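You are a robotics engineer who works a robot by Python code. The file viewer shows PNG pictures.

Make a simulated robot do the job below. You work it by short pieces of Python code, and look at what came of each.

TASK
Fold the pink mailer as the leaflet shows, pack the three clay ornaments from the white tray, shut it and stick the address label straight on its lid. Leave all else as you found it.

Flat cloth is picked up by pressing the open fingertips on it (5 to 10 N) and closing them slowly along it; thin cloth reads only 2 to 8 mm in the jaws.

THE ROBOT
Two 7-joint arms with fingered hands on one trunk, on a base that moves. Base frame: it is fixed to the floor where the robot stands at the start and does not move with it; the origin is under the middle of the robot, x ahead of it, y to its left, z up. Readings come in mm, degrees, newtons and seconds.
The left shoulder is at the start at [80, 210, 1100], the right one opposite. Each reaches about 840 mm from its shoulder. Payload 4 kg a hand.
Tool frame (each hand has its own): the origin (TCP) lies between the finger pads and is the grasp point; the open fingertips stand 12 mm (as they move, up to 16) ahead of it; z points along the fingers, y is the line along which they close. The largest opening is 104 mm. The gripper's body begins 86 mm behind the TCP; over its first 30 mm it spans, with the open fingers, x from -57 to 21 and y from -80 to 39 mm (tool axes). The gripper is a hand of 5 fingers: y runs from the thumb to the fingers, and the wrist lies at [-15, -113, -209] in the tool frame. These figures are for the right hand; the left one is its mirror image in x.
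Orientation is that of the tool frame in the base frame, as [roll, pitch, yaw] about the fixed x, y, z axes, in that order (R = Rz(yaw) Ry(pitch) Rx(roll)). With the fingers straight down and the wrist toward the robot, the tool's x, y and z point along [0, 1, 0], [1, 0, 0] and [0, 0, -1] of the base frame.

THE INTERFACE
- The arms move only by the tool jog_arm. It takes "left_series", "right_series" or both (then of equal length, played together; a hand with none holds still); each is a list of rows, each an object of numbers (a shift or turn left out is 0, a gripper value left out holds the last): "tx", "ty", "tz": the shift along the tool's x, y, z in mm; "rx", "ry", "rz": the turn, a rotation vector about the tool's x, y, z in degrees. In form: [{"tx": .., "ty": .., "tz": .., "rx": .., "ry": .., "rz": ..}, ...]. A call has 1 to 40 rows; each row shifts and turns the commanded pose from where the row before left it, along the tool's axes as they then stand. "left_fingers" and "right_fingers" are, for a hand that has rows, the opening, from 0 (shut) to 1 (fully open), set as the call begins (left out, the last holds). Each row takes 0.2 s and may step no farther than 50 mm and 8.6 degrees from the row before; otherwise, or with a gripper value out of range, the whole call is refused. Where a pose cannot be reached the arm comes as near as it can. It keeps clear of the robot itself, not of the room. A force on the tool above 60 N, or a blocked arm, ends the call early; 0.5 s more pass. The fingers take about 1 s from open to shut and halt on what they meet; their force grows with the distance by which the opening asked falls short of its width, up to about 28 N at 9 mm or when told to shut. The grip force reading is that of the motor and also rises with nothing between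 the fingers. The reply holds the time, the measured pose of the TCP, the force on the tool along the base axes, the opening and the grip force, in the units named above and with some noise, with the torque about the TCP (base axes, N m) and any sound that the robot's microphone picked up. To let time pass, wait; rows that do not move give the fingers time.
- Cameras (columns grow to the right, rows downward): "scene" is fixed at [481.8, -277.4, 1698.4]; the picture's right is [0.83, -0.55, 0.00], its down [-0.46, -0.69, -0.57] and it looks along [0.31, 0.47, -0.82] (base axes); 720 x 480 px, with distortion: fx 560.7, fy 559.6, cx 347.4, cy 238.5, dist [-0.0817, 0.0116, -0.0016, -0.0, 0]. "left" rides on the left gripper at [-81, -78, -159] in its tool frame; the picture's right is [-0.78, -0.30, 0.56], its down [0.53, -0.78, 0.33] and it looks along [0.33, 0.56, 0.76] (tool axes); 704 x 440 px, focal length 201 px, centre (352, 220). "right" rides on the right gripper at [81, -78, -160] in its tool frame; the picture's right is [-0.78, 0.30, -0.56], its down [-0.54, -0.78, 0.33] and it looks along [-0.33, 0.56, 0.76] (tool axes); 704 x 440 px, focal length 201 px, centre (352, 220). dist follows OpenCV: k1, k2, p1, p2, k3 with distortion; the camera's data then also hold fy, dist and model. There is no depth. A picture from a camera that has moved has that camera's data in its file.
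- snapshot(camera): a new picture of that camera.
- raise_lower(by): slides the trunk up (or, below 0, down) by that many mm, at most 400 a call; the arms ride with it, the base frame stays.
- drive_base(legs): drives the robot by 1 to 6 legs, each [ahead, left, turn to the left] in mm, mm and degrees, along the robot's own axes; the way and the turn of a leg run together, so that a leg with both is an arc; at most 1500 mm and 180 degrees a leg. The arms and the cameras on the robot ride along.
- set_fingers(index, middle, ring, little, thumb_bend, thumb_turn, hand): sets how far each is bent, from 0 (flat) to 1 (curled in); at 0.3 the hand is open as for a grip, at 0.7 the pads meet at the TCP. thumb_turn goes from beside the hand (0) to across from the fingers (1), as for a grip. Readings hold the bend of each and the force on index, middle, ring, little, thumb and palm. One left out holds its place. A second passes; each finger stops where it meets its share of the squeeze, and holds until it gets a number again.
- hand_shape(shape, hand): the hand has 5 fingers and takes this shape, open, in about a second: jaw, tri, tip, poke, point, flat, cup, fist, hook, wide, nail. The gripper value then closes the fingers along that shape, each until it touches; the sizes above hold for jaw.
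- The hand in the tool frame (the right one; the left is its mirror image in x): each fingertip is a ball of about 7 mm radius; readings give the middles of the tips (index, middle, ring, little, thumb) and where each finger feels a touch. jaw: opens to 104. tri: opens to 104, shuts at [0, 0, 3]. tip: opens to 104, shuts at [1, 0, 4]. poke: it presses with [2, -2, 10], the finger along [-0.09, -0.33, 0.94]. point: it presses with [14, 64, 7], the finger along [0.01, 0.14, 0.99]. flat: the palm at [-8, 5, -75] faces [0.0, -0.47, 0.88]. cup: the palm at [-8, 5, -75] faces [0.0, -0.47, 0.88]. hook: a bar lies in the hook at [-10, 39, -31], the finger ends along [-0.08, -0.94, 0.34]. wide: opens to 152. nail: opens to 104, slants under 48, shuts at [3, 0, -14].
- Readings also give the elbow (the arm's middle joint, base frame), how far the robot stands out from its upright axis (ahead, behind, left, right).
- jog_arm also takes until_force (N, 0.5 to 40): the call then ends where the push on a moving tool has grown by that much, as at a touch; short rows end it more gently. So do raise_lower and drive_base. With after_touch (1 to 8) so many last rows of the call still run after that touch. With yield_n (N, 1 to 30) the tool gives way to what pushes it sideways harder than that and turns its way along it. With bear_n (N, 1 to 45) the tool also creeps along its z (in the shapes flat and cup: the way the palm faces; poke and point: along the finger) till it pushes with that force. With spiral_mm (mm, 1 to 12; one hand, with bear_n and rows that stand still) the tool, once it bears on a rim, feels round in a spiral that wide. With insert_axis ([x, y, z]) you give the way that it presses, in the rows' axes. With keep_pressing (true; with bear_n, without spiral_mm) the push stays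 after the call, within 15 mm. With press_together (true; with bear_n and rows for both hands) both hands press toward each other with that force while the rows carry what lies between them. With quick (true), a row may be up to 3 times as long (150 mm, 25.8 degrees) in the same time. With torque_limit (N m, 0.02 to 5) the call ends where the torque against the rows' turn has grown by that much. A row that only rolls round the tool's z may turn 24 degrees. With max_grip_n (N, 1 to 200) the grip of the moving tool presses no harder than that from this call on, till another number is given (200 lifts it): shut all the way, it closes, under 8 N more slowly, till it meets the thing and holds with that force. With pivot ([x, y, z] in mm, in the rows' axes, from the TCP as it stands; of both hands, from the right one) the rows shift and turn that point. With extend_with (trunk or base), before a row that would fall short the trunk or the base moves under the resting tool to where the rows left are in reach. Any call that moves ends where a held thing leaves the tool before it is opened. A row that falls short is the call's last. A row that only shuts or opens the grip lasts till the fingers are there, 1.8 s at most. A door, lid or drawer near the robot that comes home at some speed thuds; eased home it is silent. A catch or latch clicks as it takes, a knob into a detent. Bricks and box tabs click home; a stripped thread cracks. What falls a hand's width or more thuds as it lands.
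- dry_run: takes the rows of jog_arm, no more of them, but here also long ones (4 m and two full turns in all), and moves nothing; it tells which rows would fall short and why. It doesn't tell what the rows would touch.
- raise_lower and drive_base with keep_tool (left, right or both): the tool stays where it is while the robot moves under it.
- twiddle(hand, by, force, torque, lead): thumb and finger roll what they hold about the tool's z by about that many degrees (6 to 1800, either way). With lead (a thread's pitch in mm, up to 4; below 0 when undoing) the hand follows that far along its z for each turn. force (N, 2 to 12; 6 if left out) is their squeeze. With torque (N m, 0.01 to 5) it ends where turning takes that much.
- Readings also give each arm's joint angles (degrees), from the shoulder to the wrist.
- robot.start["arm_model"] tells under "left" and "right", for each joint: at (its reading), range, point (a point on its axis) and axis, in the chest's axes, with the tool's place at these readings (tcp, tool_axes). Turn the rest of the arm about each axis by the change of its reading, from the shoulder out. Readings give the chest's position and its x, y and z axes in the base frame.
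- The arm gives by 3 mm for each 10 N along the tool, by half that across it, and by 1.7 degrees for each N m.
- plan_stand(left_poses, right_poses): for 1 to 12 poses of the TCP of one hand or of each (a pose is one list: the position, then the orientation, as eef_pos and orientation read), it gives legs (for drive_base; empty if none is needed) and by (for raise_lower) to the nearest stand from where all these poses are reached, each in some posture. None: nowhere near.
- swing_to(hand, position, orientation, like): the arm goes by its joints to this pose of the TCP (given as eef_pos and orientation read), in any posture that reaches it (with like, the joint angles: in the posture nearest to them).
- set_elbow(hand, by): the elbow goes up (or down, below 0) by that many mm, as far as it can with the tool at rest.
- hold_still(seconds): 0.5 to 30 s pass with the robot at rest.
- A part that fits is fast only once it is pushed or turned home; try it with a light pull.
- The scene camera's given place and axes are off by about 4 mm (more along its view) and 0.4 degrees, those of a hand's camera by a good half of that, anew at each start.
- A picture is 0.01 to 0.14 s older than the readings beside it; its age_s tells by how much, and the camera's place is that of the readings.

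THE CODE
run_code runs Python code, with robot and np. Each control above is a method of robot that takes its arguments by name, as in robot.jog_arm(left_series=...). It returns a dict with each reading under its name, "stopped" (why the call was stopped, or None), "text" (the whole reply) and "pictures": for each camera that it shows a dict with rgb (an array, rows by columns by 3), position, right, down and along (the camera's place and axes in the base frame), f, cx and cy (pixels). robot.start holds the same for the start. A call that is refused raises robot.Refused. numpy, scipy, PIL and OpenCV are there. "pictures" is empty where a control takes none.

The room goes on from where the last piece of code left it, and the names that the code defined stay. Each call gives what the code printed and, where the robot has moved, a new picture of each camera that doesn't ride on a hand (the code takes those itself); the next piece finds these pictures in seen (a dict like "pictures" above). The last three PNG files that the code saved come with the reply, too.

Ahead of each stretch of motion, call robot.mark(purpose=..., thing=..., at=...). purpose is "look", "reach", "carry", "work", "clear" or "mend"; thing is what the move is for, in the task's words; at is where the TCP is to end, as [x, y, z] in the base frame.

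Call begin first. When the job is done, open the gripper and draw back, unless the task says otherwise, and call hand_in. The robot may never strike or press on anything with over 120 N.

Request:
begin()

```text
The code runs in /workdir/runs/start0.
t: 0.0
left_eef_pos: [433.5, 366.6, 1031.6]
left_orientation: [-179.9, 0.1, 90.0]
left_wrist_force: [-0.5, 0.4, -0.2]
left_ft_torque: [-0.03, -0.02, 0.01]
left_width: 103.9
left_finger_force: 0.1
left_shape: jaw
left_bend: [0.3, 0.3, 0.3, 0.3, 0.3, 0.97]
left_finger forces: [0.0, 0.0, 0.0, 0.1, 0.1, 0.1]
left_fingertips: [[-6.0, 58.1, 3.4], [11.4, 58.9, 3.5], [28.8, 59.8, 0.4], [42.4, 56.8, -19.1], [-0.1, -59.0, 1.5]]
left_joint angles: [62.8, 69.4, -30.9, 107.0, 61.4, -115.4, 13.5]
left_elbow: [195.3, 463.2, 979.1]
right_eef_pos: [500.9, -88.3, 1074.7]
right_orientation: [-179.9, 0.0, 89.9]
right_wrist_force: [0.3, -0.3, -0.5]
right_ft_torque: [0.02, -0.06, 0.03]
right_width: 103.4
right_finger_force: 0.1
right_shape: jaw
right_bend: [0.3, 0.3, 0.3, 0.3, 0.3, 0.97]
right_finger forces: [0.0, 0.0, 0.0, 0.0, 0.0, 0.0]
right_fingertips: [[6.0, 56.7, 3.0], [-10.4, 59.1, 4.0], [-27.8, 60.0, 0.5], [-42.4, 56.6, -19.1], [-0.1, -59.3, 1.9]]
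right_joint angles: [-46.0, 79.5, 32.0, 96.1, -55.2, -115.4, -21.4]
right_elbow: [276.1, 7.7, 1025.8]
trunk travel left (down, up): [-475.0, 365.0]
robot x, y, heading: [3.7, -0.3, 0.0]
stands out: [577.0, 270.0, 531.0, 300.0]
chest position: [4.1, 2.8, 1099.1]
chest axes: [[1.0, 0.0, -0.0024], [0.0, 1.0, -0.0015], [0.0024, 0.0015, 1.0]]
at 0 s; pictures: scene
```

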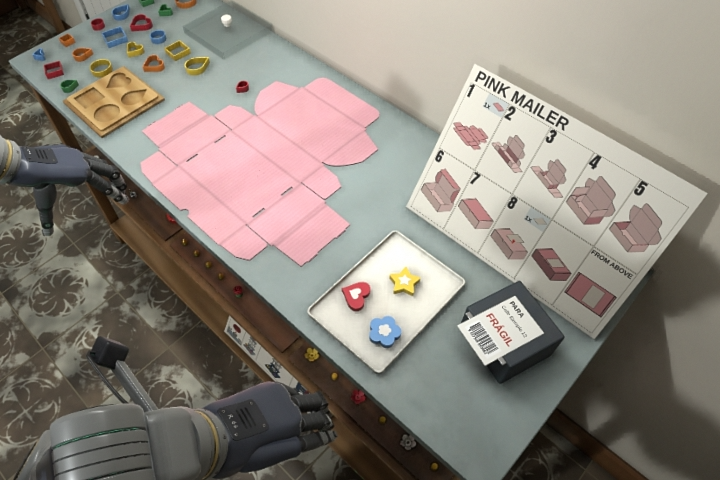

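```python
from PIL import Image
import cv2
print(robot.start.keys())
print(robot.start['arm_model'])
def save(p,name,crop=None,s=1):
    im=p['rgb'] if isinstance(p,dict) else p
    if crop: im=im[crop[1]:crop[3],crop[0]:crop[2]]
    im=cv2.resize(im,None,fx=s,fy=s,interpolation=cv2.INTER_CUBIC)
    Image.fromarray(im).save(name)
S0=robot.snapshot(camera='scene')['pictures']['scene']
L0=robot.snapshot(camera='left')['pictures']['left']
R0=robot.snapshot(camera='right')['pictures']['right']
for p in (S0,L0,R0): print({k:v for k,v in p.items() if k!='rgb'})
save(S0,'a.png',(400,50,720,350),4)
save(L0,'l.png',None,2)
save(R0,'r.png',None,2)
```

```text
dict_keys(['stopped', 'text', 't', 'left_eef_pos', 'left_orientation', 'left_wrist_force', 'left_ft_torque', 'left_width', 'left_finger_force', 'left_shape', 'left_bend', 'left_finger forces', 'left_fingertips', 'left_joint angles', 'left_elbow', 'right_eef_pos', 'right_orientation', 'right_wrist_force', 'right_ft_torque', 'right_width', 'right_finger_force', 'right_shape', 'right_bend', 'right_finger forces', 'right_fingertips', 'right_joint angles', 'right_elbow', 'trunk travel left (down, up)', 'robot x, y, heading', 'stands out', 'chest position', 'chest axes', 'pictures', 'arm_model'])
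{'left': {'at': [62.82, 69.43, -30.86, 107.05, 61.44, -115.37, 13.52], 'range': [[-107.0, 107.0], [-66.0, 124.0], [-147.0, 147.0], [2.0, 147.0], [-164.0, 164.0], [-115.0, 115.0], [-172.0, 172.0]], 'point': [[77.1, 208.2, 70.6], [77.3, 208.3, 0.6], [115.9, 283.3, -30.8], [194.0, 457.7, -120.2], [224.7, 421.1, -34.5], [314.5, 377.6, 143.4], [356.8, 377.8, 87.7]], 'axis': [[-0.0024, -0.0015, 1.0], [0.8896, -0.4568, 0.0015], [-0.4285, -0.8334, 0.349], [0.6825, -0.5517, -0.4794], [-0.4405, 0.213, -0.8721], [-0.1861, -0.972, -0.1435], [-0.6049, -0.0017, 0.7963]], 'slides': [False, False, False, False, False, False, False], 'tcp': [428.8, 363.1, -65.4], 'tool_axes': [[-0.0001, 1.0, 0.0021], [1.0, 0.0001, 0.0038], [0.0038, 0.0021, -1.0]]}, 'right': {'at': [-45.98, 79.49, 31.97, 96.12, -55.23, -115.38, -21.41], 'range': [[-107.0, 107.0], [-66.0, 124.0], [-147.0, 147.0], [2.0, 147.0], [-164.0, 164.0], [-115.0, 115.0], [-172.0, 172.0]], 'point': [[77.1, -211.8, 70.0], [77.3, -211.7, 0.0], [138.8, -148.0, -16.2], [272.7, 5.7, -70.7], [297.5, -39.7, 12.7], [381.2, -107.4, 185.9], [423.6, -107.3, 130.2]], 'axis': [[0.0024, 0.0015, -1.0], [0.7191, -0.6949, 0.0007], [0.6837, 0.7073, -0.1797], [0.5442, -0.6582, -0.5202], [0.4106, -0.3318, 0.8493], [-0.2907, -0.9305, -0.223], [0.6048, 0.0019, -0.7964]], 'slides': [False, False, False, False, False, False, False], 'tcp': [495.5, -91.9, -22.8], 'tool_axes': [[0.0, 1.0, 0.0023], [1.0, 0.0, 0.0038], [0.0038, 0.0023, -1.0]]}}
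{'position': array([ 481.8, -277.4, 1698.4]), 'right': array([ 0.8328, -0.5536,  0.    ]), 'down': array([-0.4554, -0.6851, -0.5685]), 'along': array([ 0.3147,  0.4734, -0.8227]), 'f': 560.7, 'cx': 347.4, 'cy': 238.5, 'fy': 559.6, 'dist': array([-0.0817,  0.0116, -0.0016, -0.    ,  0.    ]), 'model': 'radial', 'age_s': 0.039}
{'position': array([ 355.3,  285. , 1191.1]), 'right': array([-0.2963, -0.7768, -0.5557]), 'down': array([-0.7776,  0.534 , -0.3318]), 'along': array([ 0.5545,  0.3338, -0.7622]), 'f': 201.2, 'cx': 352.0, 'cy': 220.0, 'age_s': 0.028}
{'position': array([ 422.3,   -9.1, 1234.1]), 'right': array([ 0.297 , -0.7759,  0.5566]), 'down': array([-0.7768, -0.5353, -0.3317]), 'along': array([ 0.5552, -0.3338, -0.7617]), 'f': 201.2, 'cx': 352.0, 'cy': 220.0, 'age_s': 0.049}
at 0 s; pictures: a.png, l.png, r.png
```

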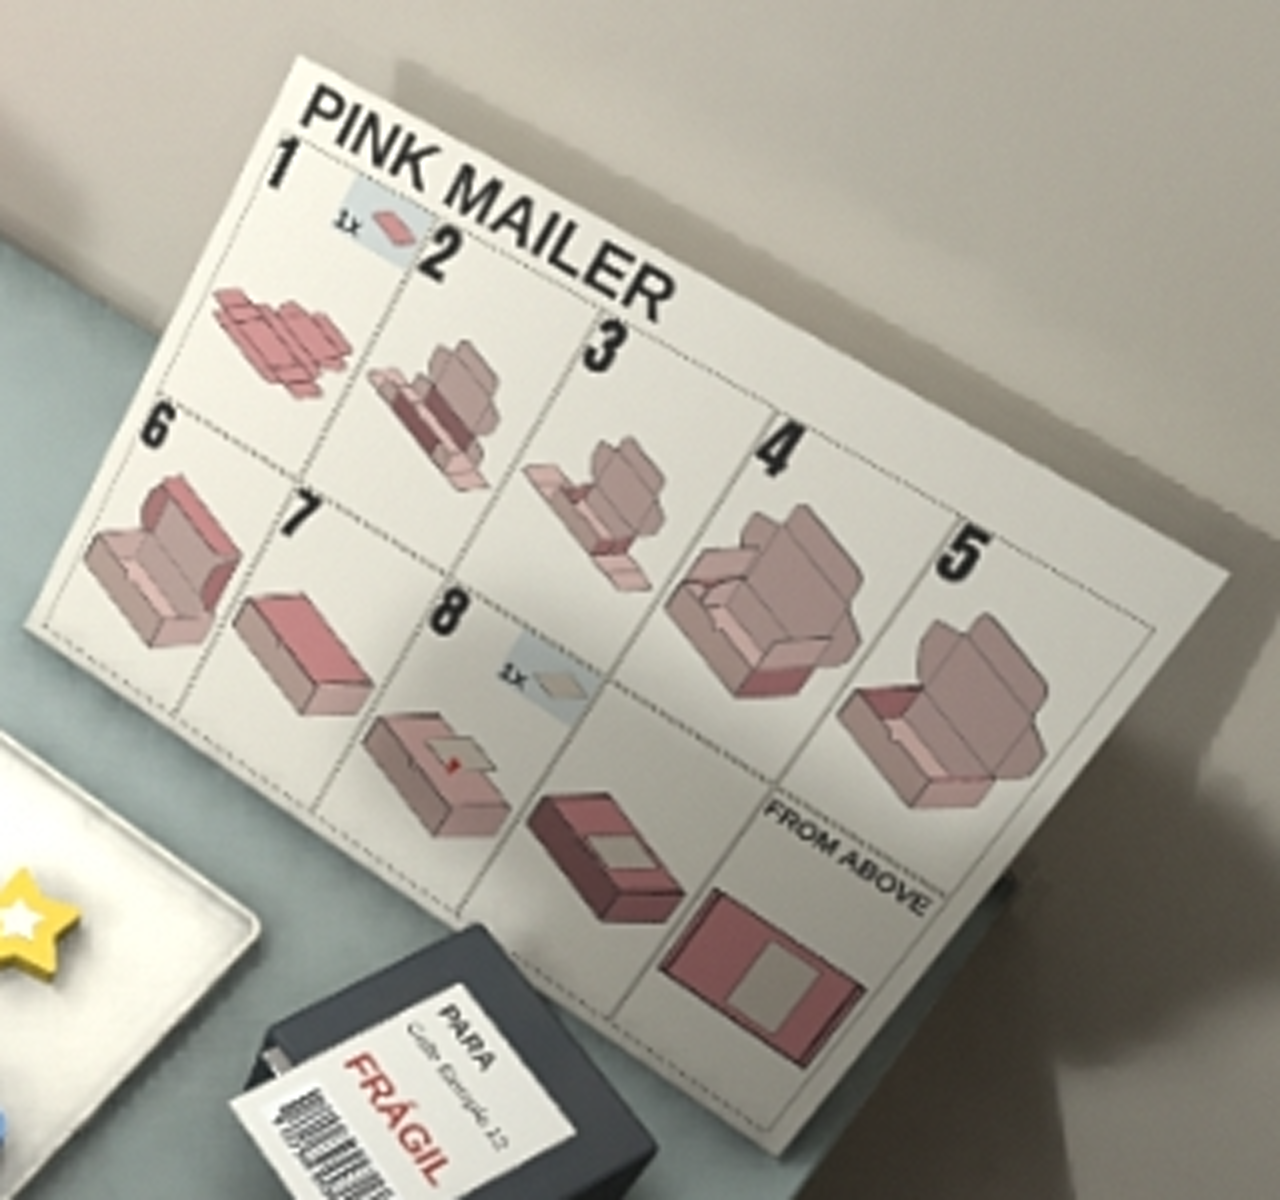

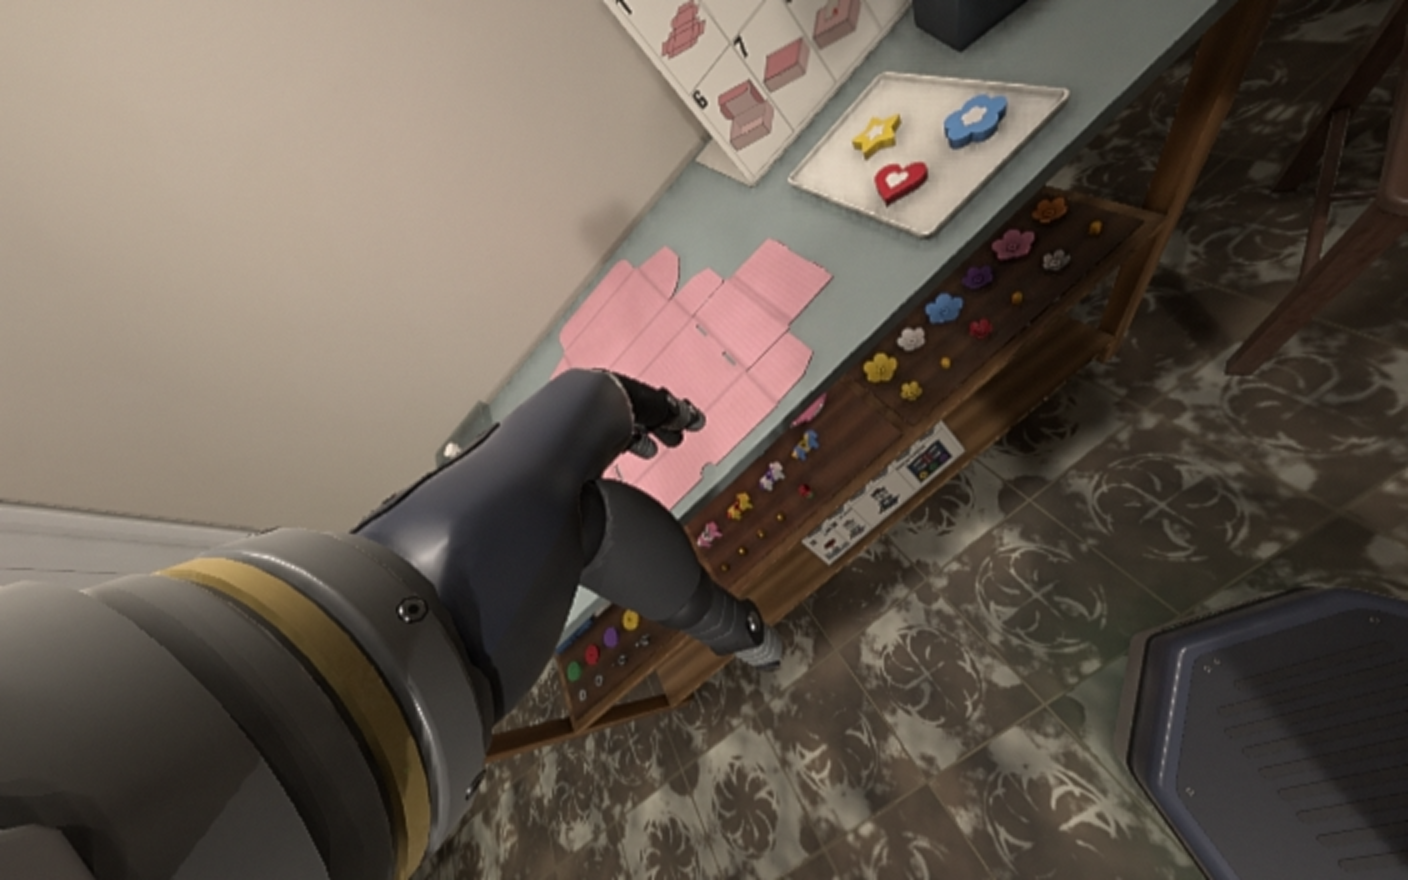

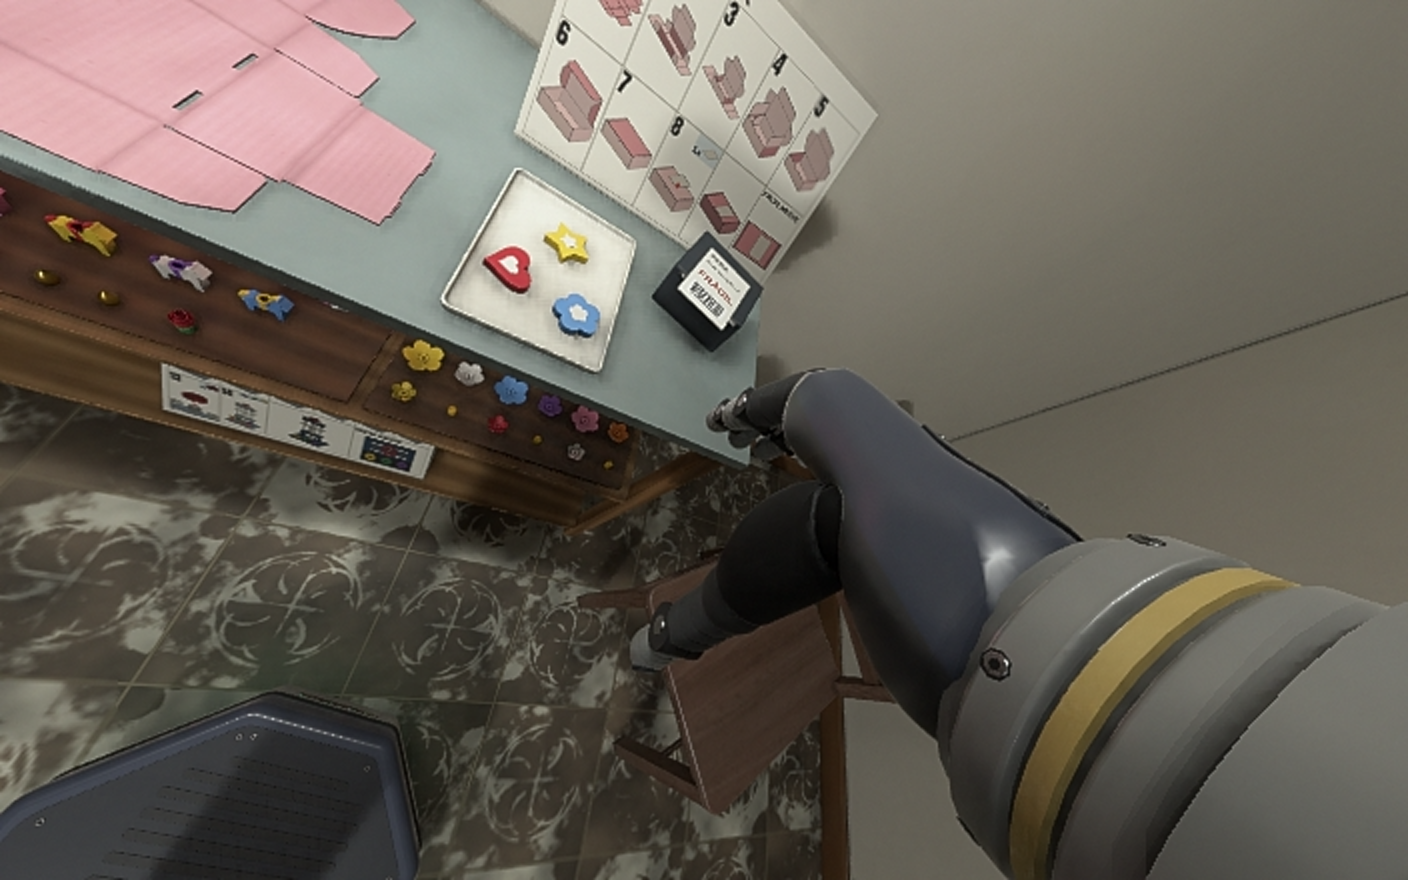

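```python
def avg(cam,n=8):
    ps=[robot.snapshot(camera=cam)['pictures'][cam] for i in range(n)]
    p=dict(ps[-1]); p['rgb']=np.clip(np.mean([q['rgb'].astype(float) for q in ps],0)+.5,0,255).astype(np.uint8)
    return p
S0=avg('scene',12); L0=avg('left'); R0=avg('right')
def grid(p,name,crop,s,step=10):
    im=p['rgb'][crop[1]:crop[3],crop[0]:crop[2]]
    im=cv2.resize(im,None,fx=s,fy=s,interpolation=cv2.INTER_CUBIC).copy()
    for x in range((crop[0]//step+1)*step,crop[2],step):
        X=int((x-crop[0]+.5)*s)
        cv2.line(im,(X,0),(X,8),(0,0,255),1)
        if x%(2*step)==0: cv2.putText(im,str(x),(X-12,22),0,0.4,(0,0,255),1)
    for y in range((crop[1]//step+1)*step,crop[3],step):
        Y=int((y-crop[1]+.5)*s)
        cv2.line(im,(0,Y),(8,Y),(0,0,255),1)
        if y%(2*step)==0: cv2.putText(im,str(y),(10,Y+4),0,0.4,(0,0,255),1)
    Image.fromarray(im).save(name)
save(S0,'a.png',(130,65,390,285),6)
save(S0,'b.png',(410,95,570,265),8)
save(S0,'c.png',(520,160,680,330),8)
```

```text
at 0 s; pictures: a.png, b.png, c.png
```

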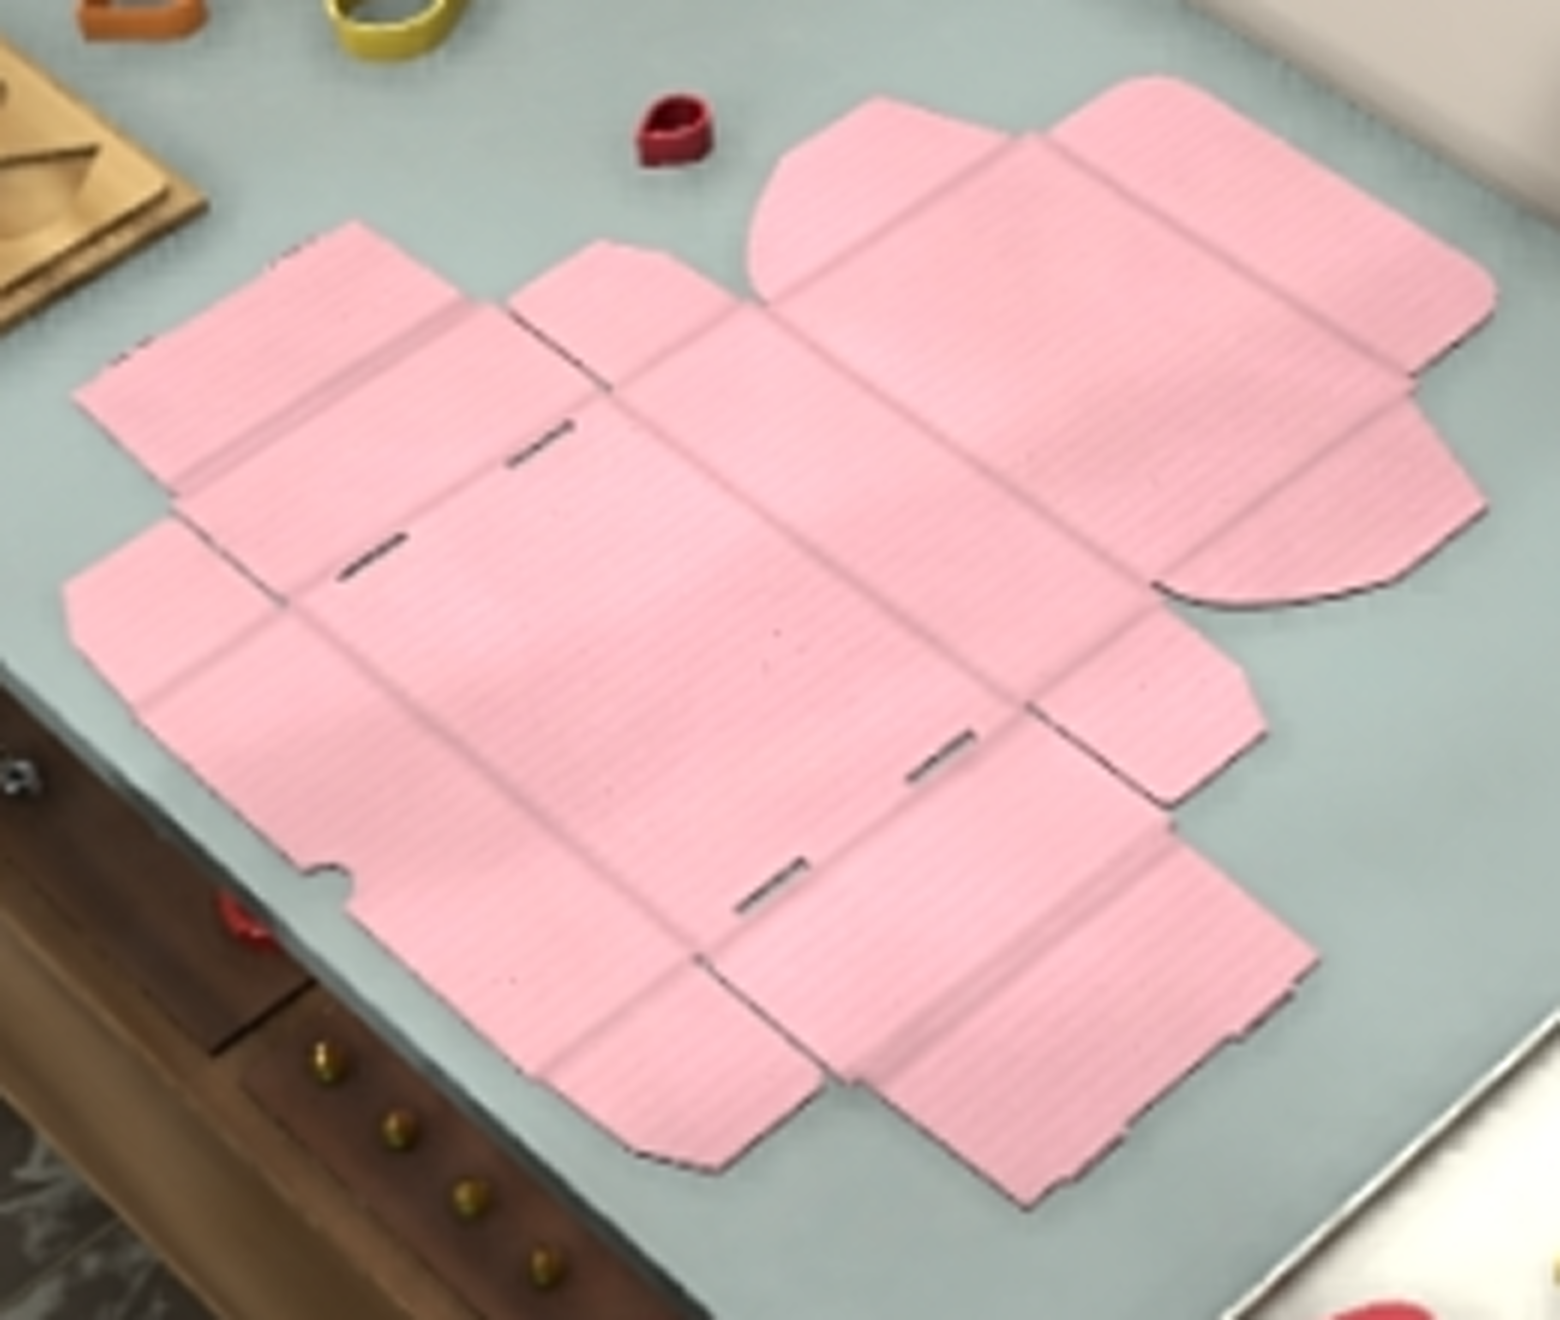

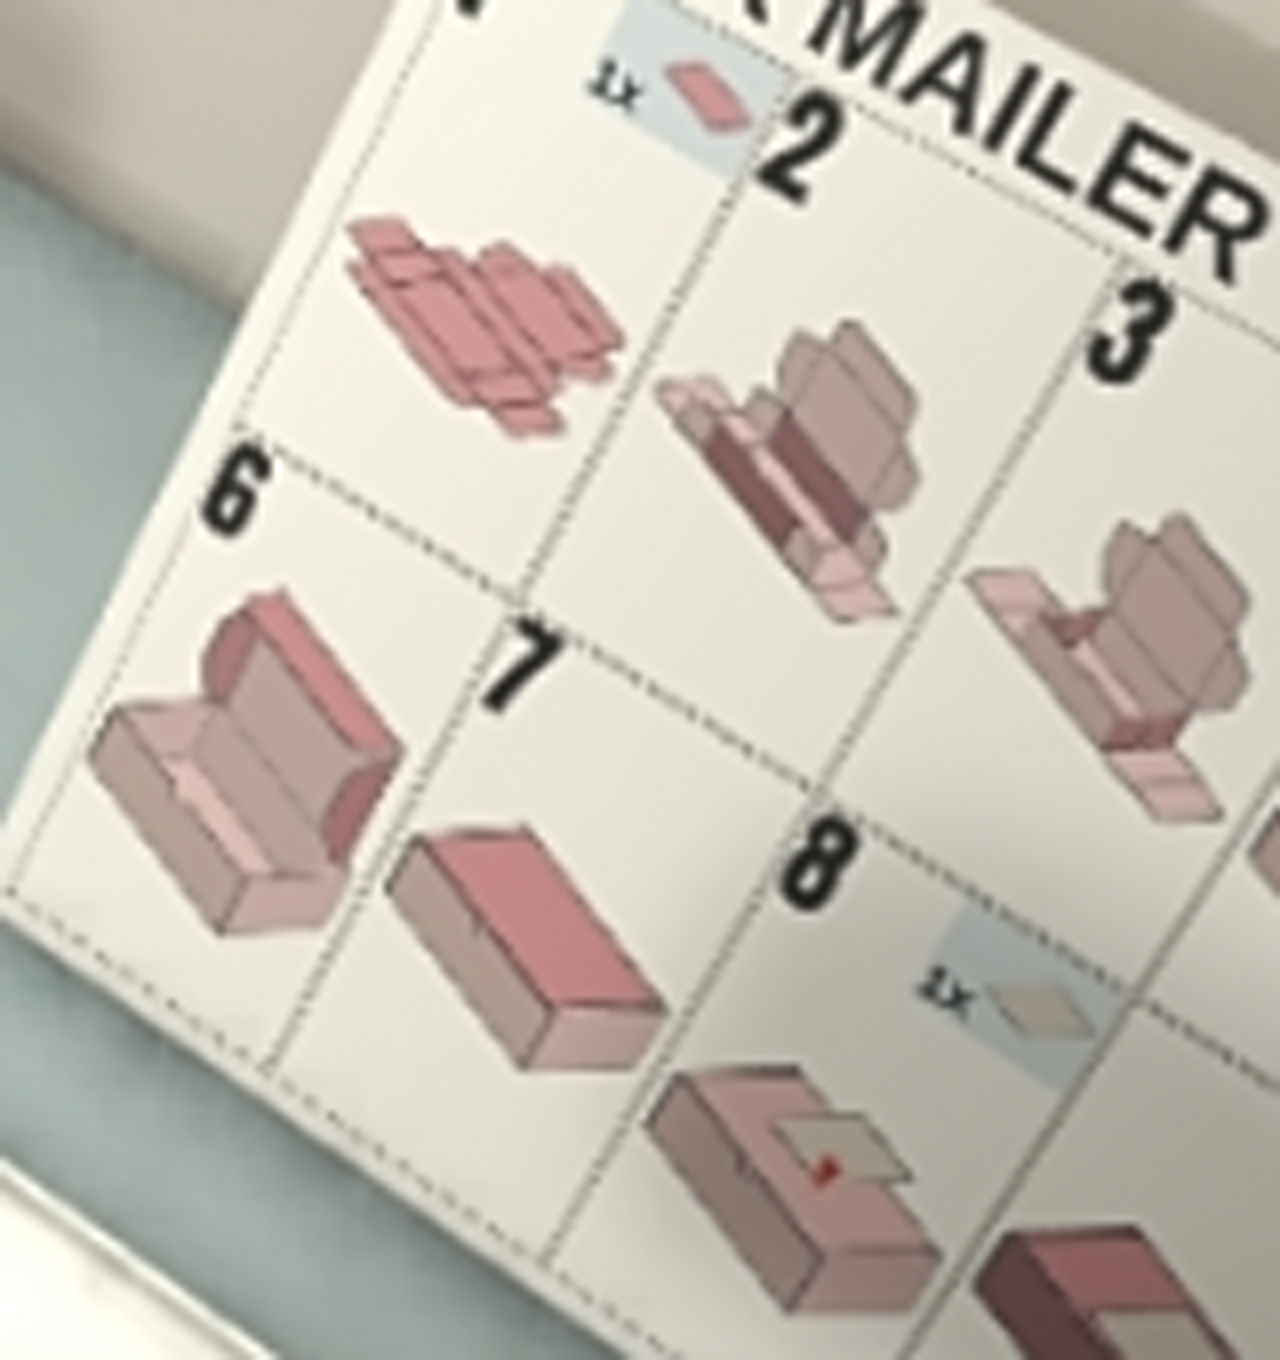

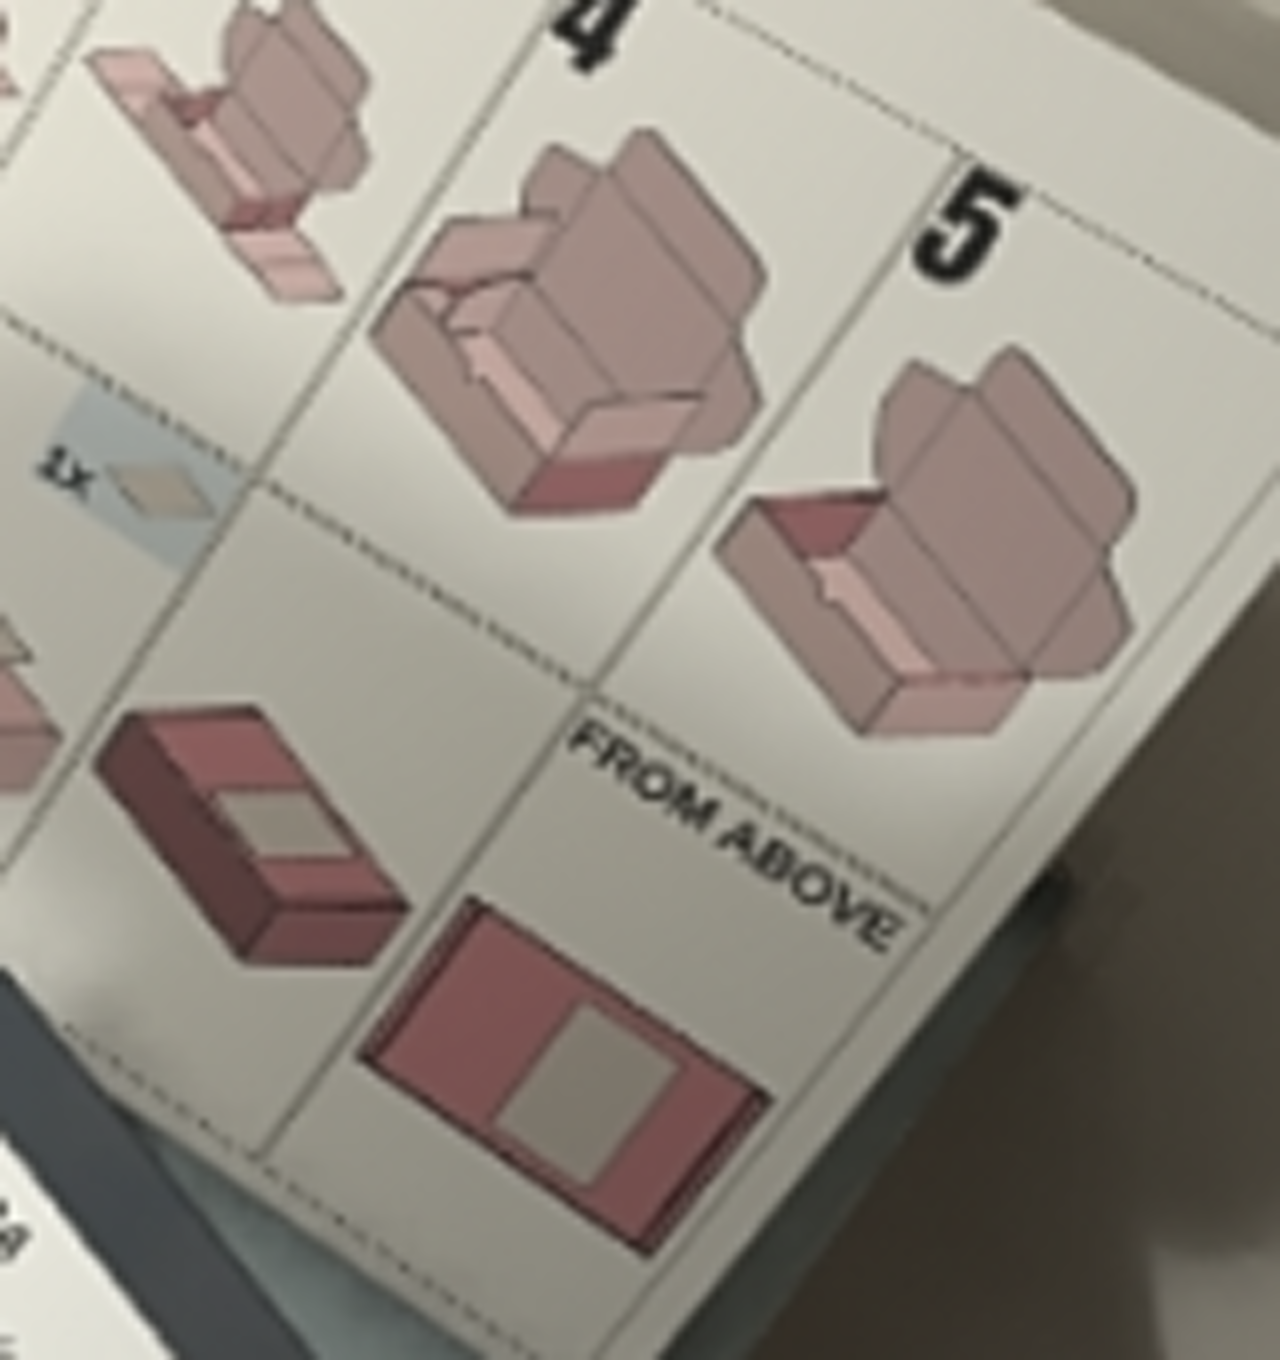

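```python
def KD(p):
    K=np.array([[p['f'],0,p['cx']],[0,p.get('fy',p['f']),p['cy']],[0,0,1.]])
    return K,np.array(p.get('dist',np.zeros(5)),float)
def Rc(p):
    M=np.array([p['right'],p['down'],p['along']],float)
    u,s,v=np.linalg.svd(M); return u@v
def ray(p,uv):
    K,D=KD(p)
    n=cv2.undistortPoints(np.array([[uv]],float),K,D)[0,0]
    d=Rc(p).T@np.array([n[0],n[1],1]); return np.array(p['position'],float),d/np.linalg.norm(d)
def onz(p,uv,z):
    o,d=ray(p,uv); return o+d*(z-o[2])/d[2]
def proj(p,P):
    P=np.array(P,float).reshape(-1,3); K,D=KD(p)
    c=(P-p['position'])@Rc(p).T
    x=c[:,0]/c[:,2]; y=c[:,1]/c[:,2]; r2=x*x+y*y
    k=1+D[0]*r2+D[1]*r2**2+D[4]*r2**3
    xd=x*k+2*D[2]*x*y+D[3]*(r2+2*x*x); yd=y*k+D[2]*(r2+2*y*y)+2*D[3]*x*y
    uv=np.c_[K[0,0]*xd+K[0,2],K[1,1]*yd+K[1,2]]
    uv[c[:,2]<=0]=-1e4
    return uv
def tri(*obs):
    A=np.zeros((3,3));b=np.zeros(3);rs=[]
    for p,uv in obs:
        o,d=ray(p,uv);M=np.eye(3)-np.outer(d,d);A+=M;b+=M@o;rs.append((o,M))
    X=np.linalg.solve(A,b); return X.round(1),[round(np.linalg.norm(M@(X-o)),1) for o,M in rs]
def sa(x,y,x0=130,y0=65,s=6): return ((x+.5)/s-.5+x0,(y+.5)/s-.5+y0)
def h2(x,y): return ((x+.5)/2-.5,(y+.5)/2-.5)
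np.set_printoptions(precision=1,suppress=True,linewidth=160)
print(tri((S0,sa(1320,960)),(R0,h2(435,153)),(L0,h2(772,238))))
print(tri((S0,sa(1028,1208)),(R0,h2(379,223)),(L0,h2(833,276))))
print(tri((S0,sa(700,958)),(R0,h2(165,126)),(L0,h2(747,371))))
print(tri((S0,sa(1028,706)),(R0,h2(274,50)),(L0,h2(693,316))))
print(tri((S0,sa(772,886)),(R0,h2(188,99)),(L0,h2(729,357))))
print(tri((S0,sa(942,757)),(R0,h2(245,61)),(L0,h2(702,329))))
print('star',tri((S0,(404.5,279)),(R0,h2(569,242)),(L0,h2(876,133))))
print('heart',tri((S0,(356,293)),(R0,h2(510,265)),(L0,h2(897,178))))
print('flower',tri((S0,(385,329)),(R0,h2(578,313)),(L0,h2(974,117))))
save(R0,'r.png',(200,60,400,200),7)
save(S0,'a.png',(295,220,575,395),5)
```

```text
(array([838. , 250.6, 822.6]), [np.float64(0.8), np.float64(1.5), np.float64(2.0)])
(array([713.2, 223.5, 822.1]), [np.float64(1.3), np.float64(2.0), np.float64(0.9)])
(array([672.7, 361.8, 823.2]), [np.float64(1.0), np.float64(1.3), np.float64(0.5)])
(array([815. , 394.2, 823.5]), [np.float64(0.7), np.float64(0.7), np.float64(0.5)])
(array([705.6, 372.7, 826.3]), [np.float64(1.0), np.float64(1.4), np.float64(0.5)])
(array([778.9, 389.5, 825.6]), [np.float64(0.7), np.float64(0.9), np.float64(0.4)])
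star (array([849.1,  89.5, 832.7]), [np.float64(1.0), np.float64(1.5), np.float64(1.3)])
heart (array([760.8, 114.8, 833.7]), [np.float64(0.3), np.float64(0.5), np.float64(0.3)])
flower (array([762.9,  29.8, 832.2]), [np.float64(0.5), np.float64(1.3), np.float64(1.2)])
at 0 s; pictures: r.png, a.png
```

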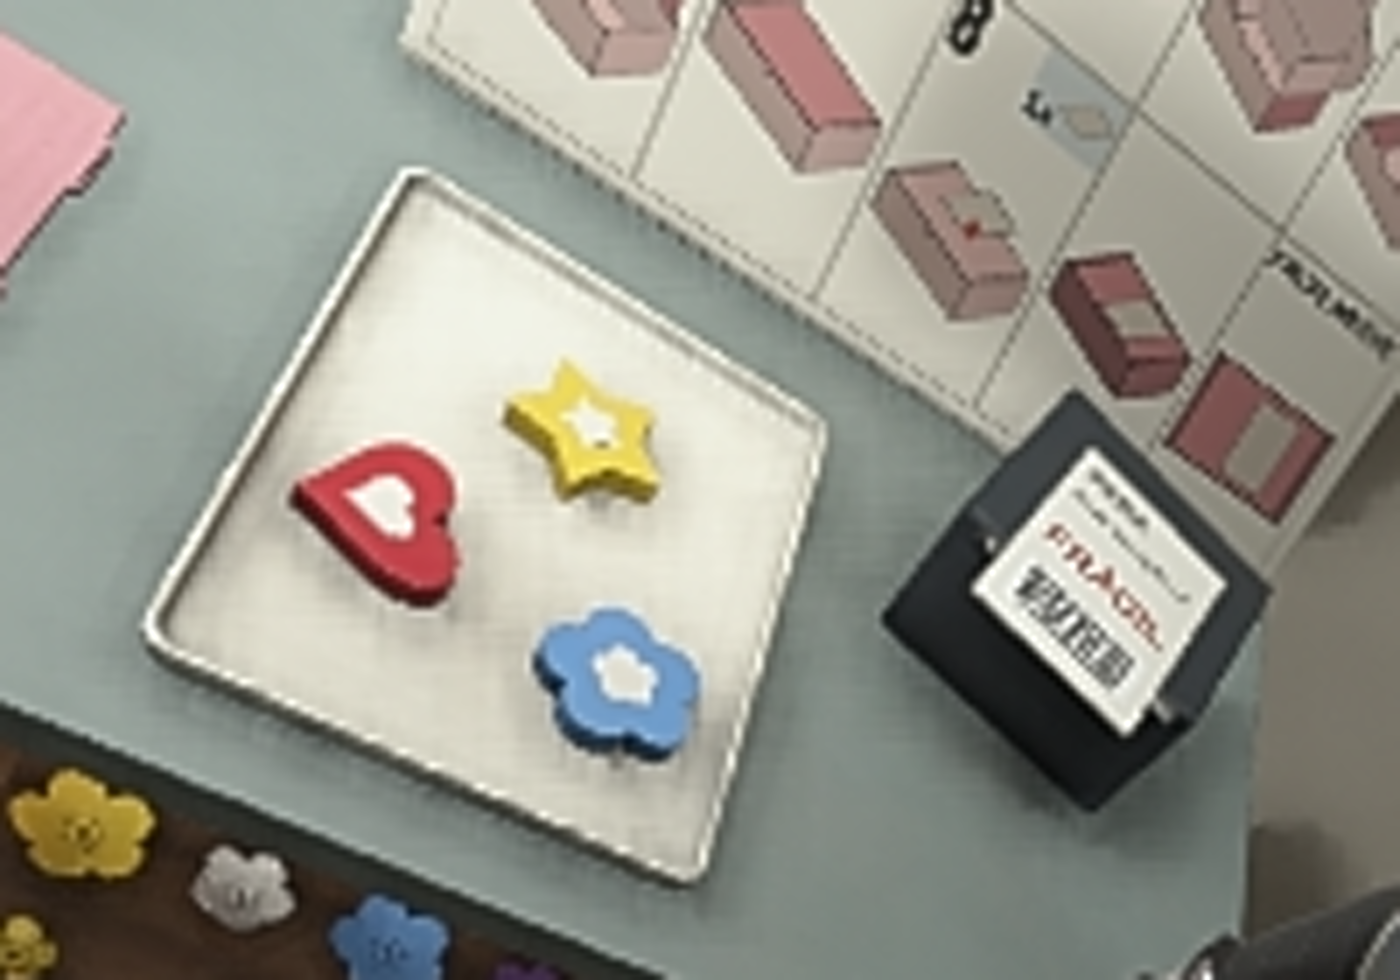

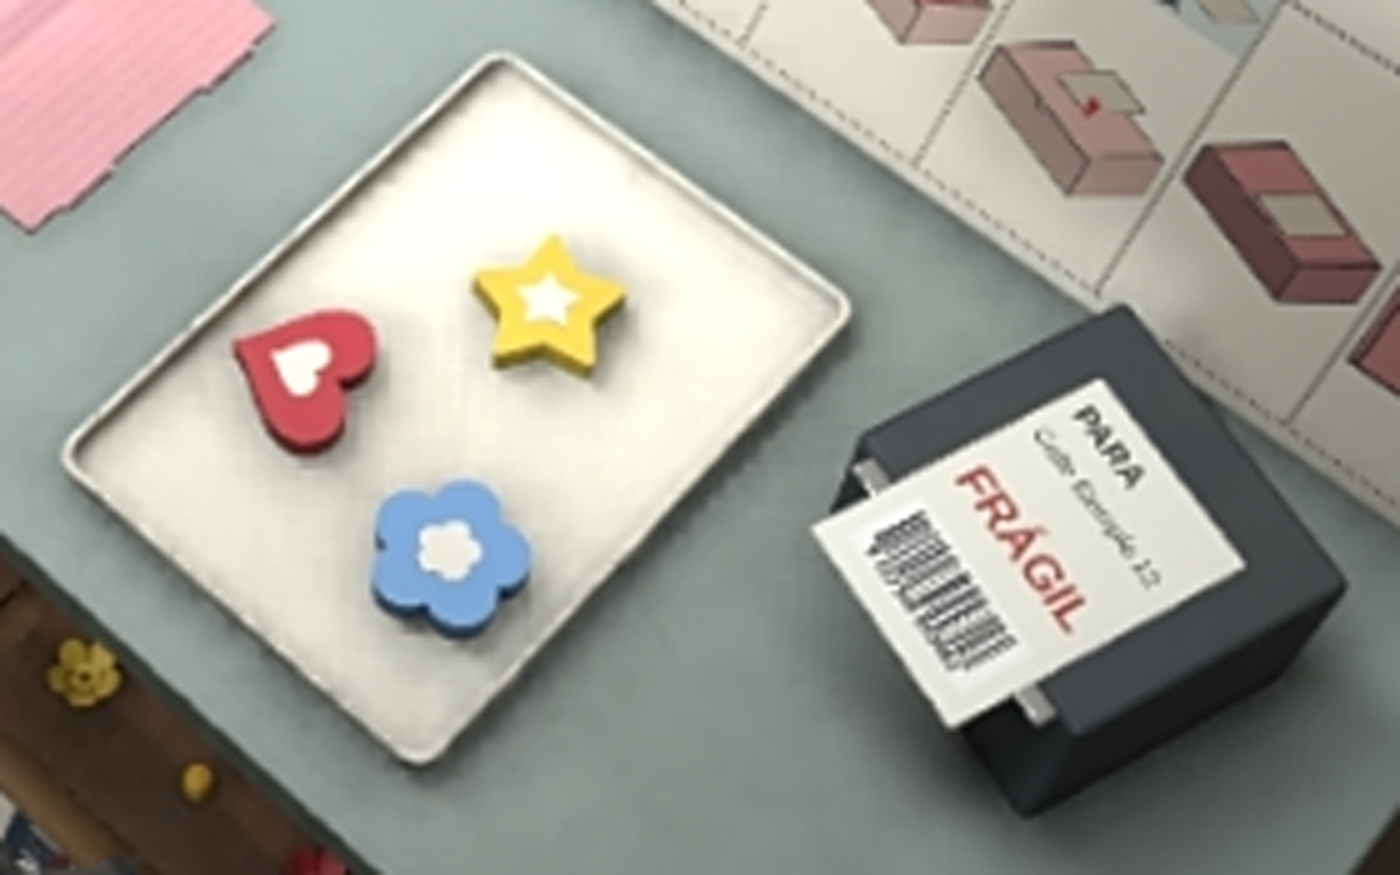

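```python
def top(p,z,xr,yr,s=2,name=None,step=50,ret=False):
    xs=np.arange(xr[1],xr[0],-1/s); ys=np.arange(yr[1],yr[0],-1/s)
    Y,X=np.meshgrid(ys,xs)
    uv=proj(p,np.c_[X.ravel(),Y.ravel(),np.full(X.size,z)]).astype(np.float32)
    im=cv2.remap(p['rgb'],uv[:,0].reshape(X.shape),uv[:,1].reshape(X.shape),cv2.INTER_CUBIC).copy()
    if step:
      for x in range(int(np.ceil(xr[0]/step))*step,int(xr[1]),step):
        r=int((xr[1]-x)*s); im[r,::6]=(0,0,255); cv2.putText(im,str(x),(2,r-2),0,0.45,(0,0,255),1)
      for y in range(int(np.ceil(yr[0]/step))*step,int(yr[1]),step):
        c=int((yr[1]-y)*s)
        if c<im.shape[1]: im[::6,c]=(0,0,255); cv2.putText(im,str(y),(c+2,12),0,0.45,(0,0,255),1)
    if name: Image.fromarray(im).save(name)
    if ret: return im
def top_(p,z,xr,yr,s=2,name=None,step=50): top(p,z,(xr[0]+1e-3,xr[1]),(yr[0]+1e-3,yr[1]),s,name,step)
top_(S0,822,(510,1160),(-260,1000),1.4,'a.png')
top_(S0,823,(560,1110),(190,810),2.5,'b.png')
def sb(x,y): return sa(x,y,295,220,5)
def rb(x,y): return sa(x,y,200,60,7)
for a,b in [((811,526),(972,590)),((951,730),(1128,738)),((1245,566),(1227,583)),((1100,378),(1092,446)),((1125,305),(1078,390)),((1347,586),(1272,592)),((1028,818),(1092,812)),((1078,735),(1190,725)),((868,437),(972,508))]:
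    print(tri((S0,sb(*a)),(R0,rb(*b))))
```

```text
(array([841.9, -49. , 893.2]), [np.float64(0.1), np.float64(0.1)])
(array([ 833.7, -125.9,  892.9]), [np.float64(0.2), np.float64(0.2)])
(array([ 946. , -137.5,  896.4]), [np.float64(0.4), np.float64(0.4)])
(array([954.5, -61.1, 896.1]), [np.float64(0.6), np.float64(0.6)])
(array([981.9, -45. , 893.8]), [np.float64(0.2), np.float64(0.2)])
(array([ 970.8, -160.3,  891.9]), [np.float64(0.5), np.float64(0.5)])
(array([ 866.2, -149.2,  821.7]), [np.float64(1.1), np.float64(1.1)])
(array([ 866.4, -148.4,  890.2]), [np.float64(0.5), np.float64(0.5)])
(array([878.2, -34.2, 892.7]), [np.float64(0.3), np.float64(0.3)])
at 0 s; pictures: a.png, b.png
```

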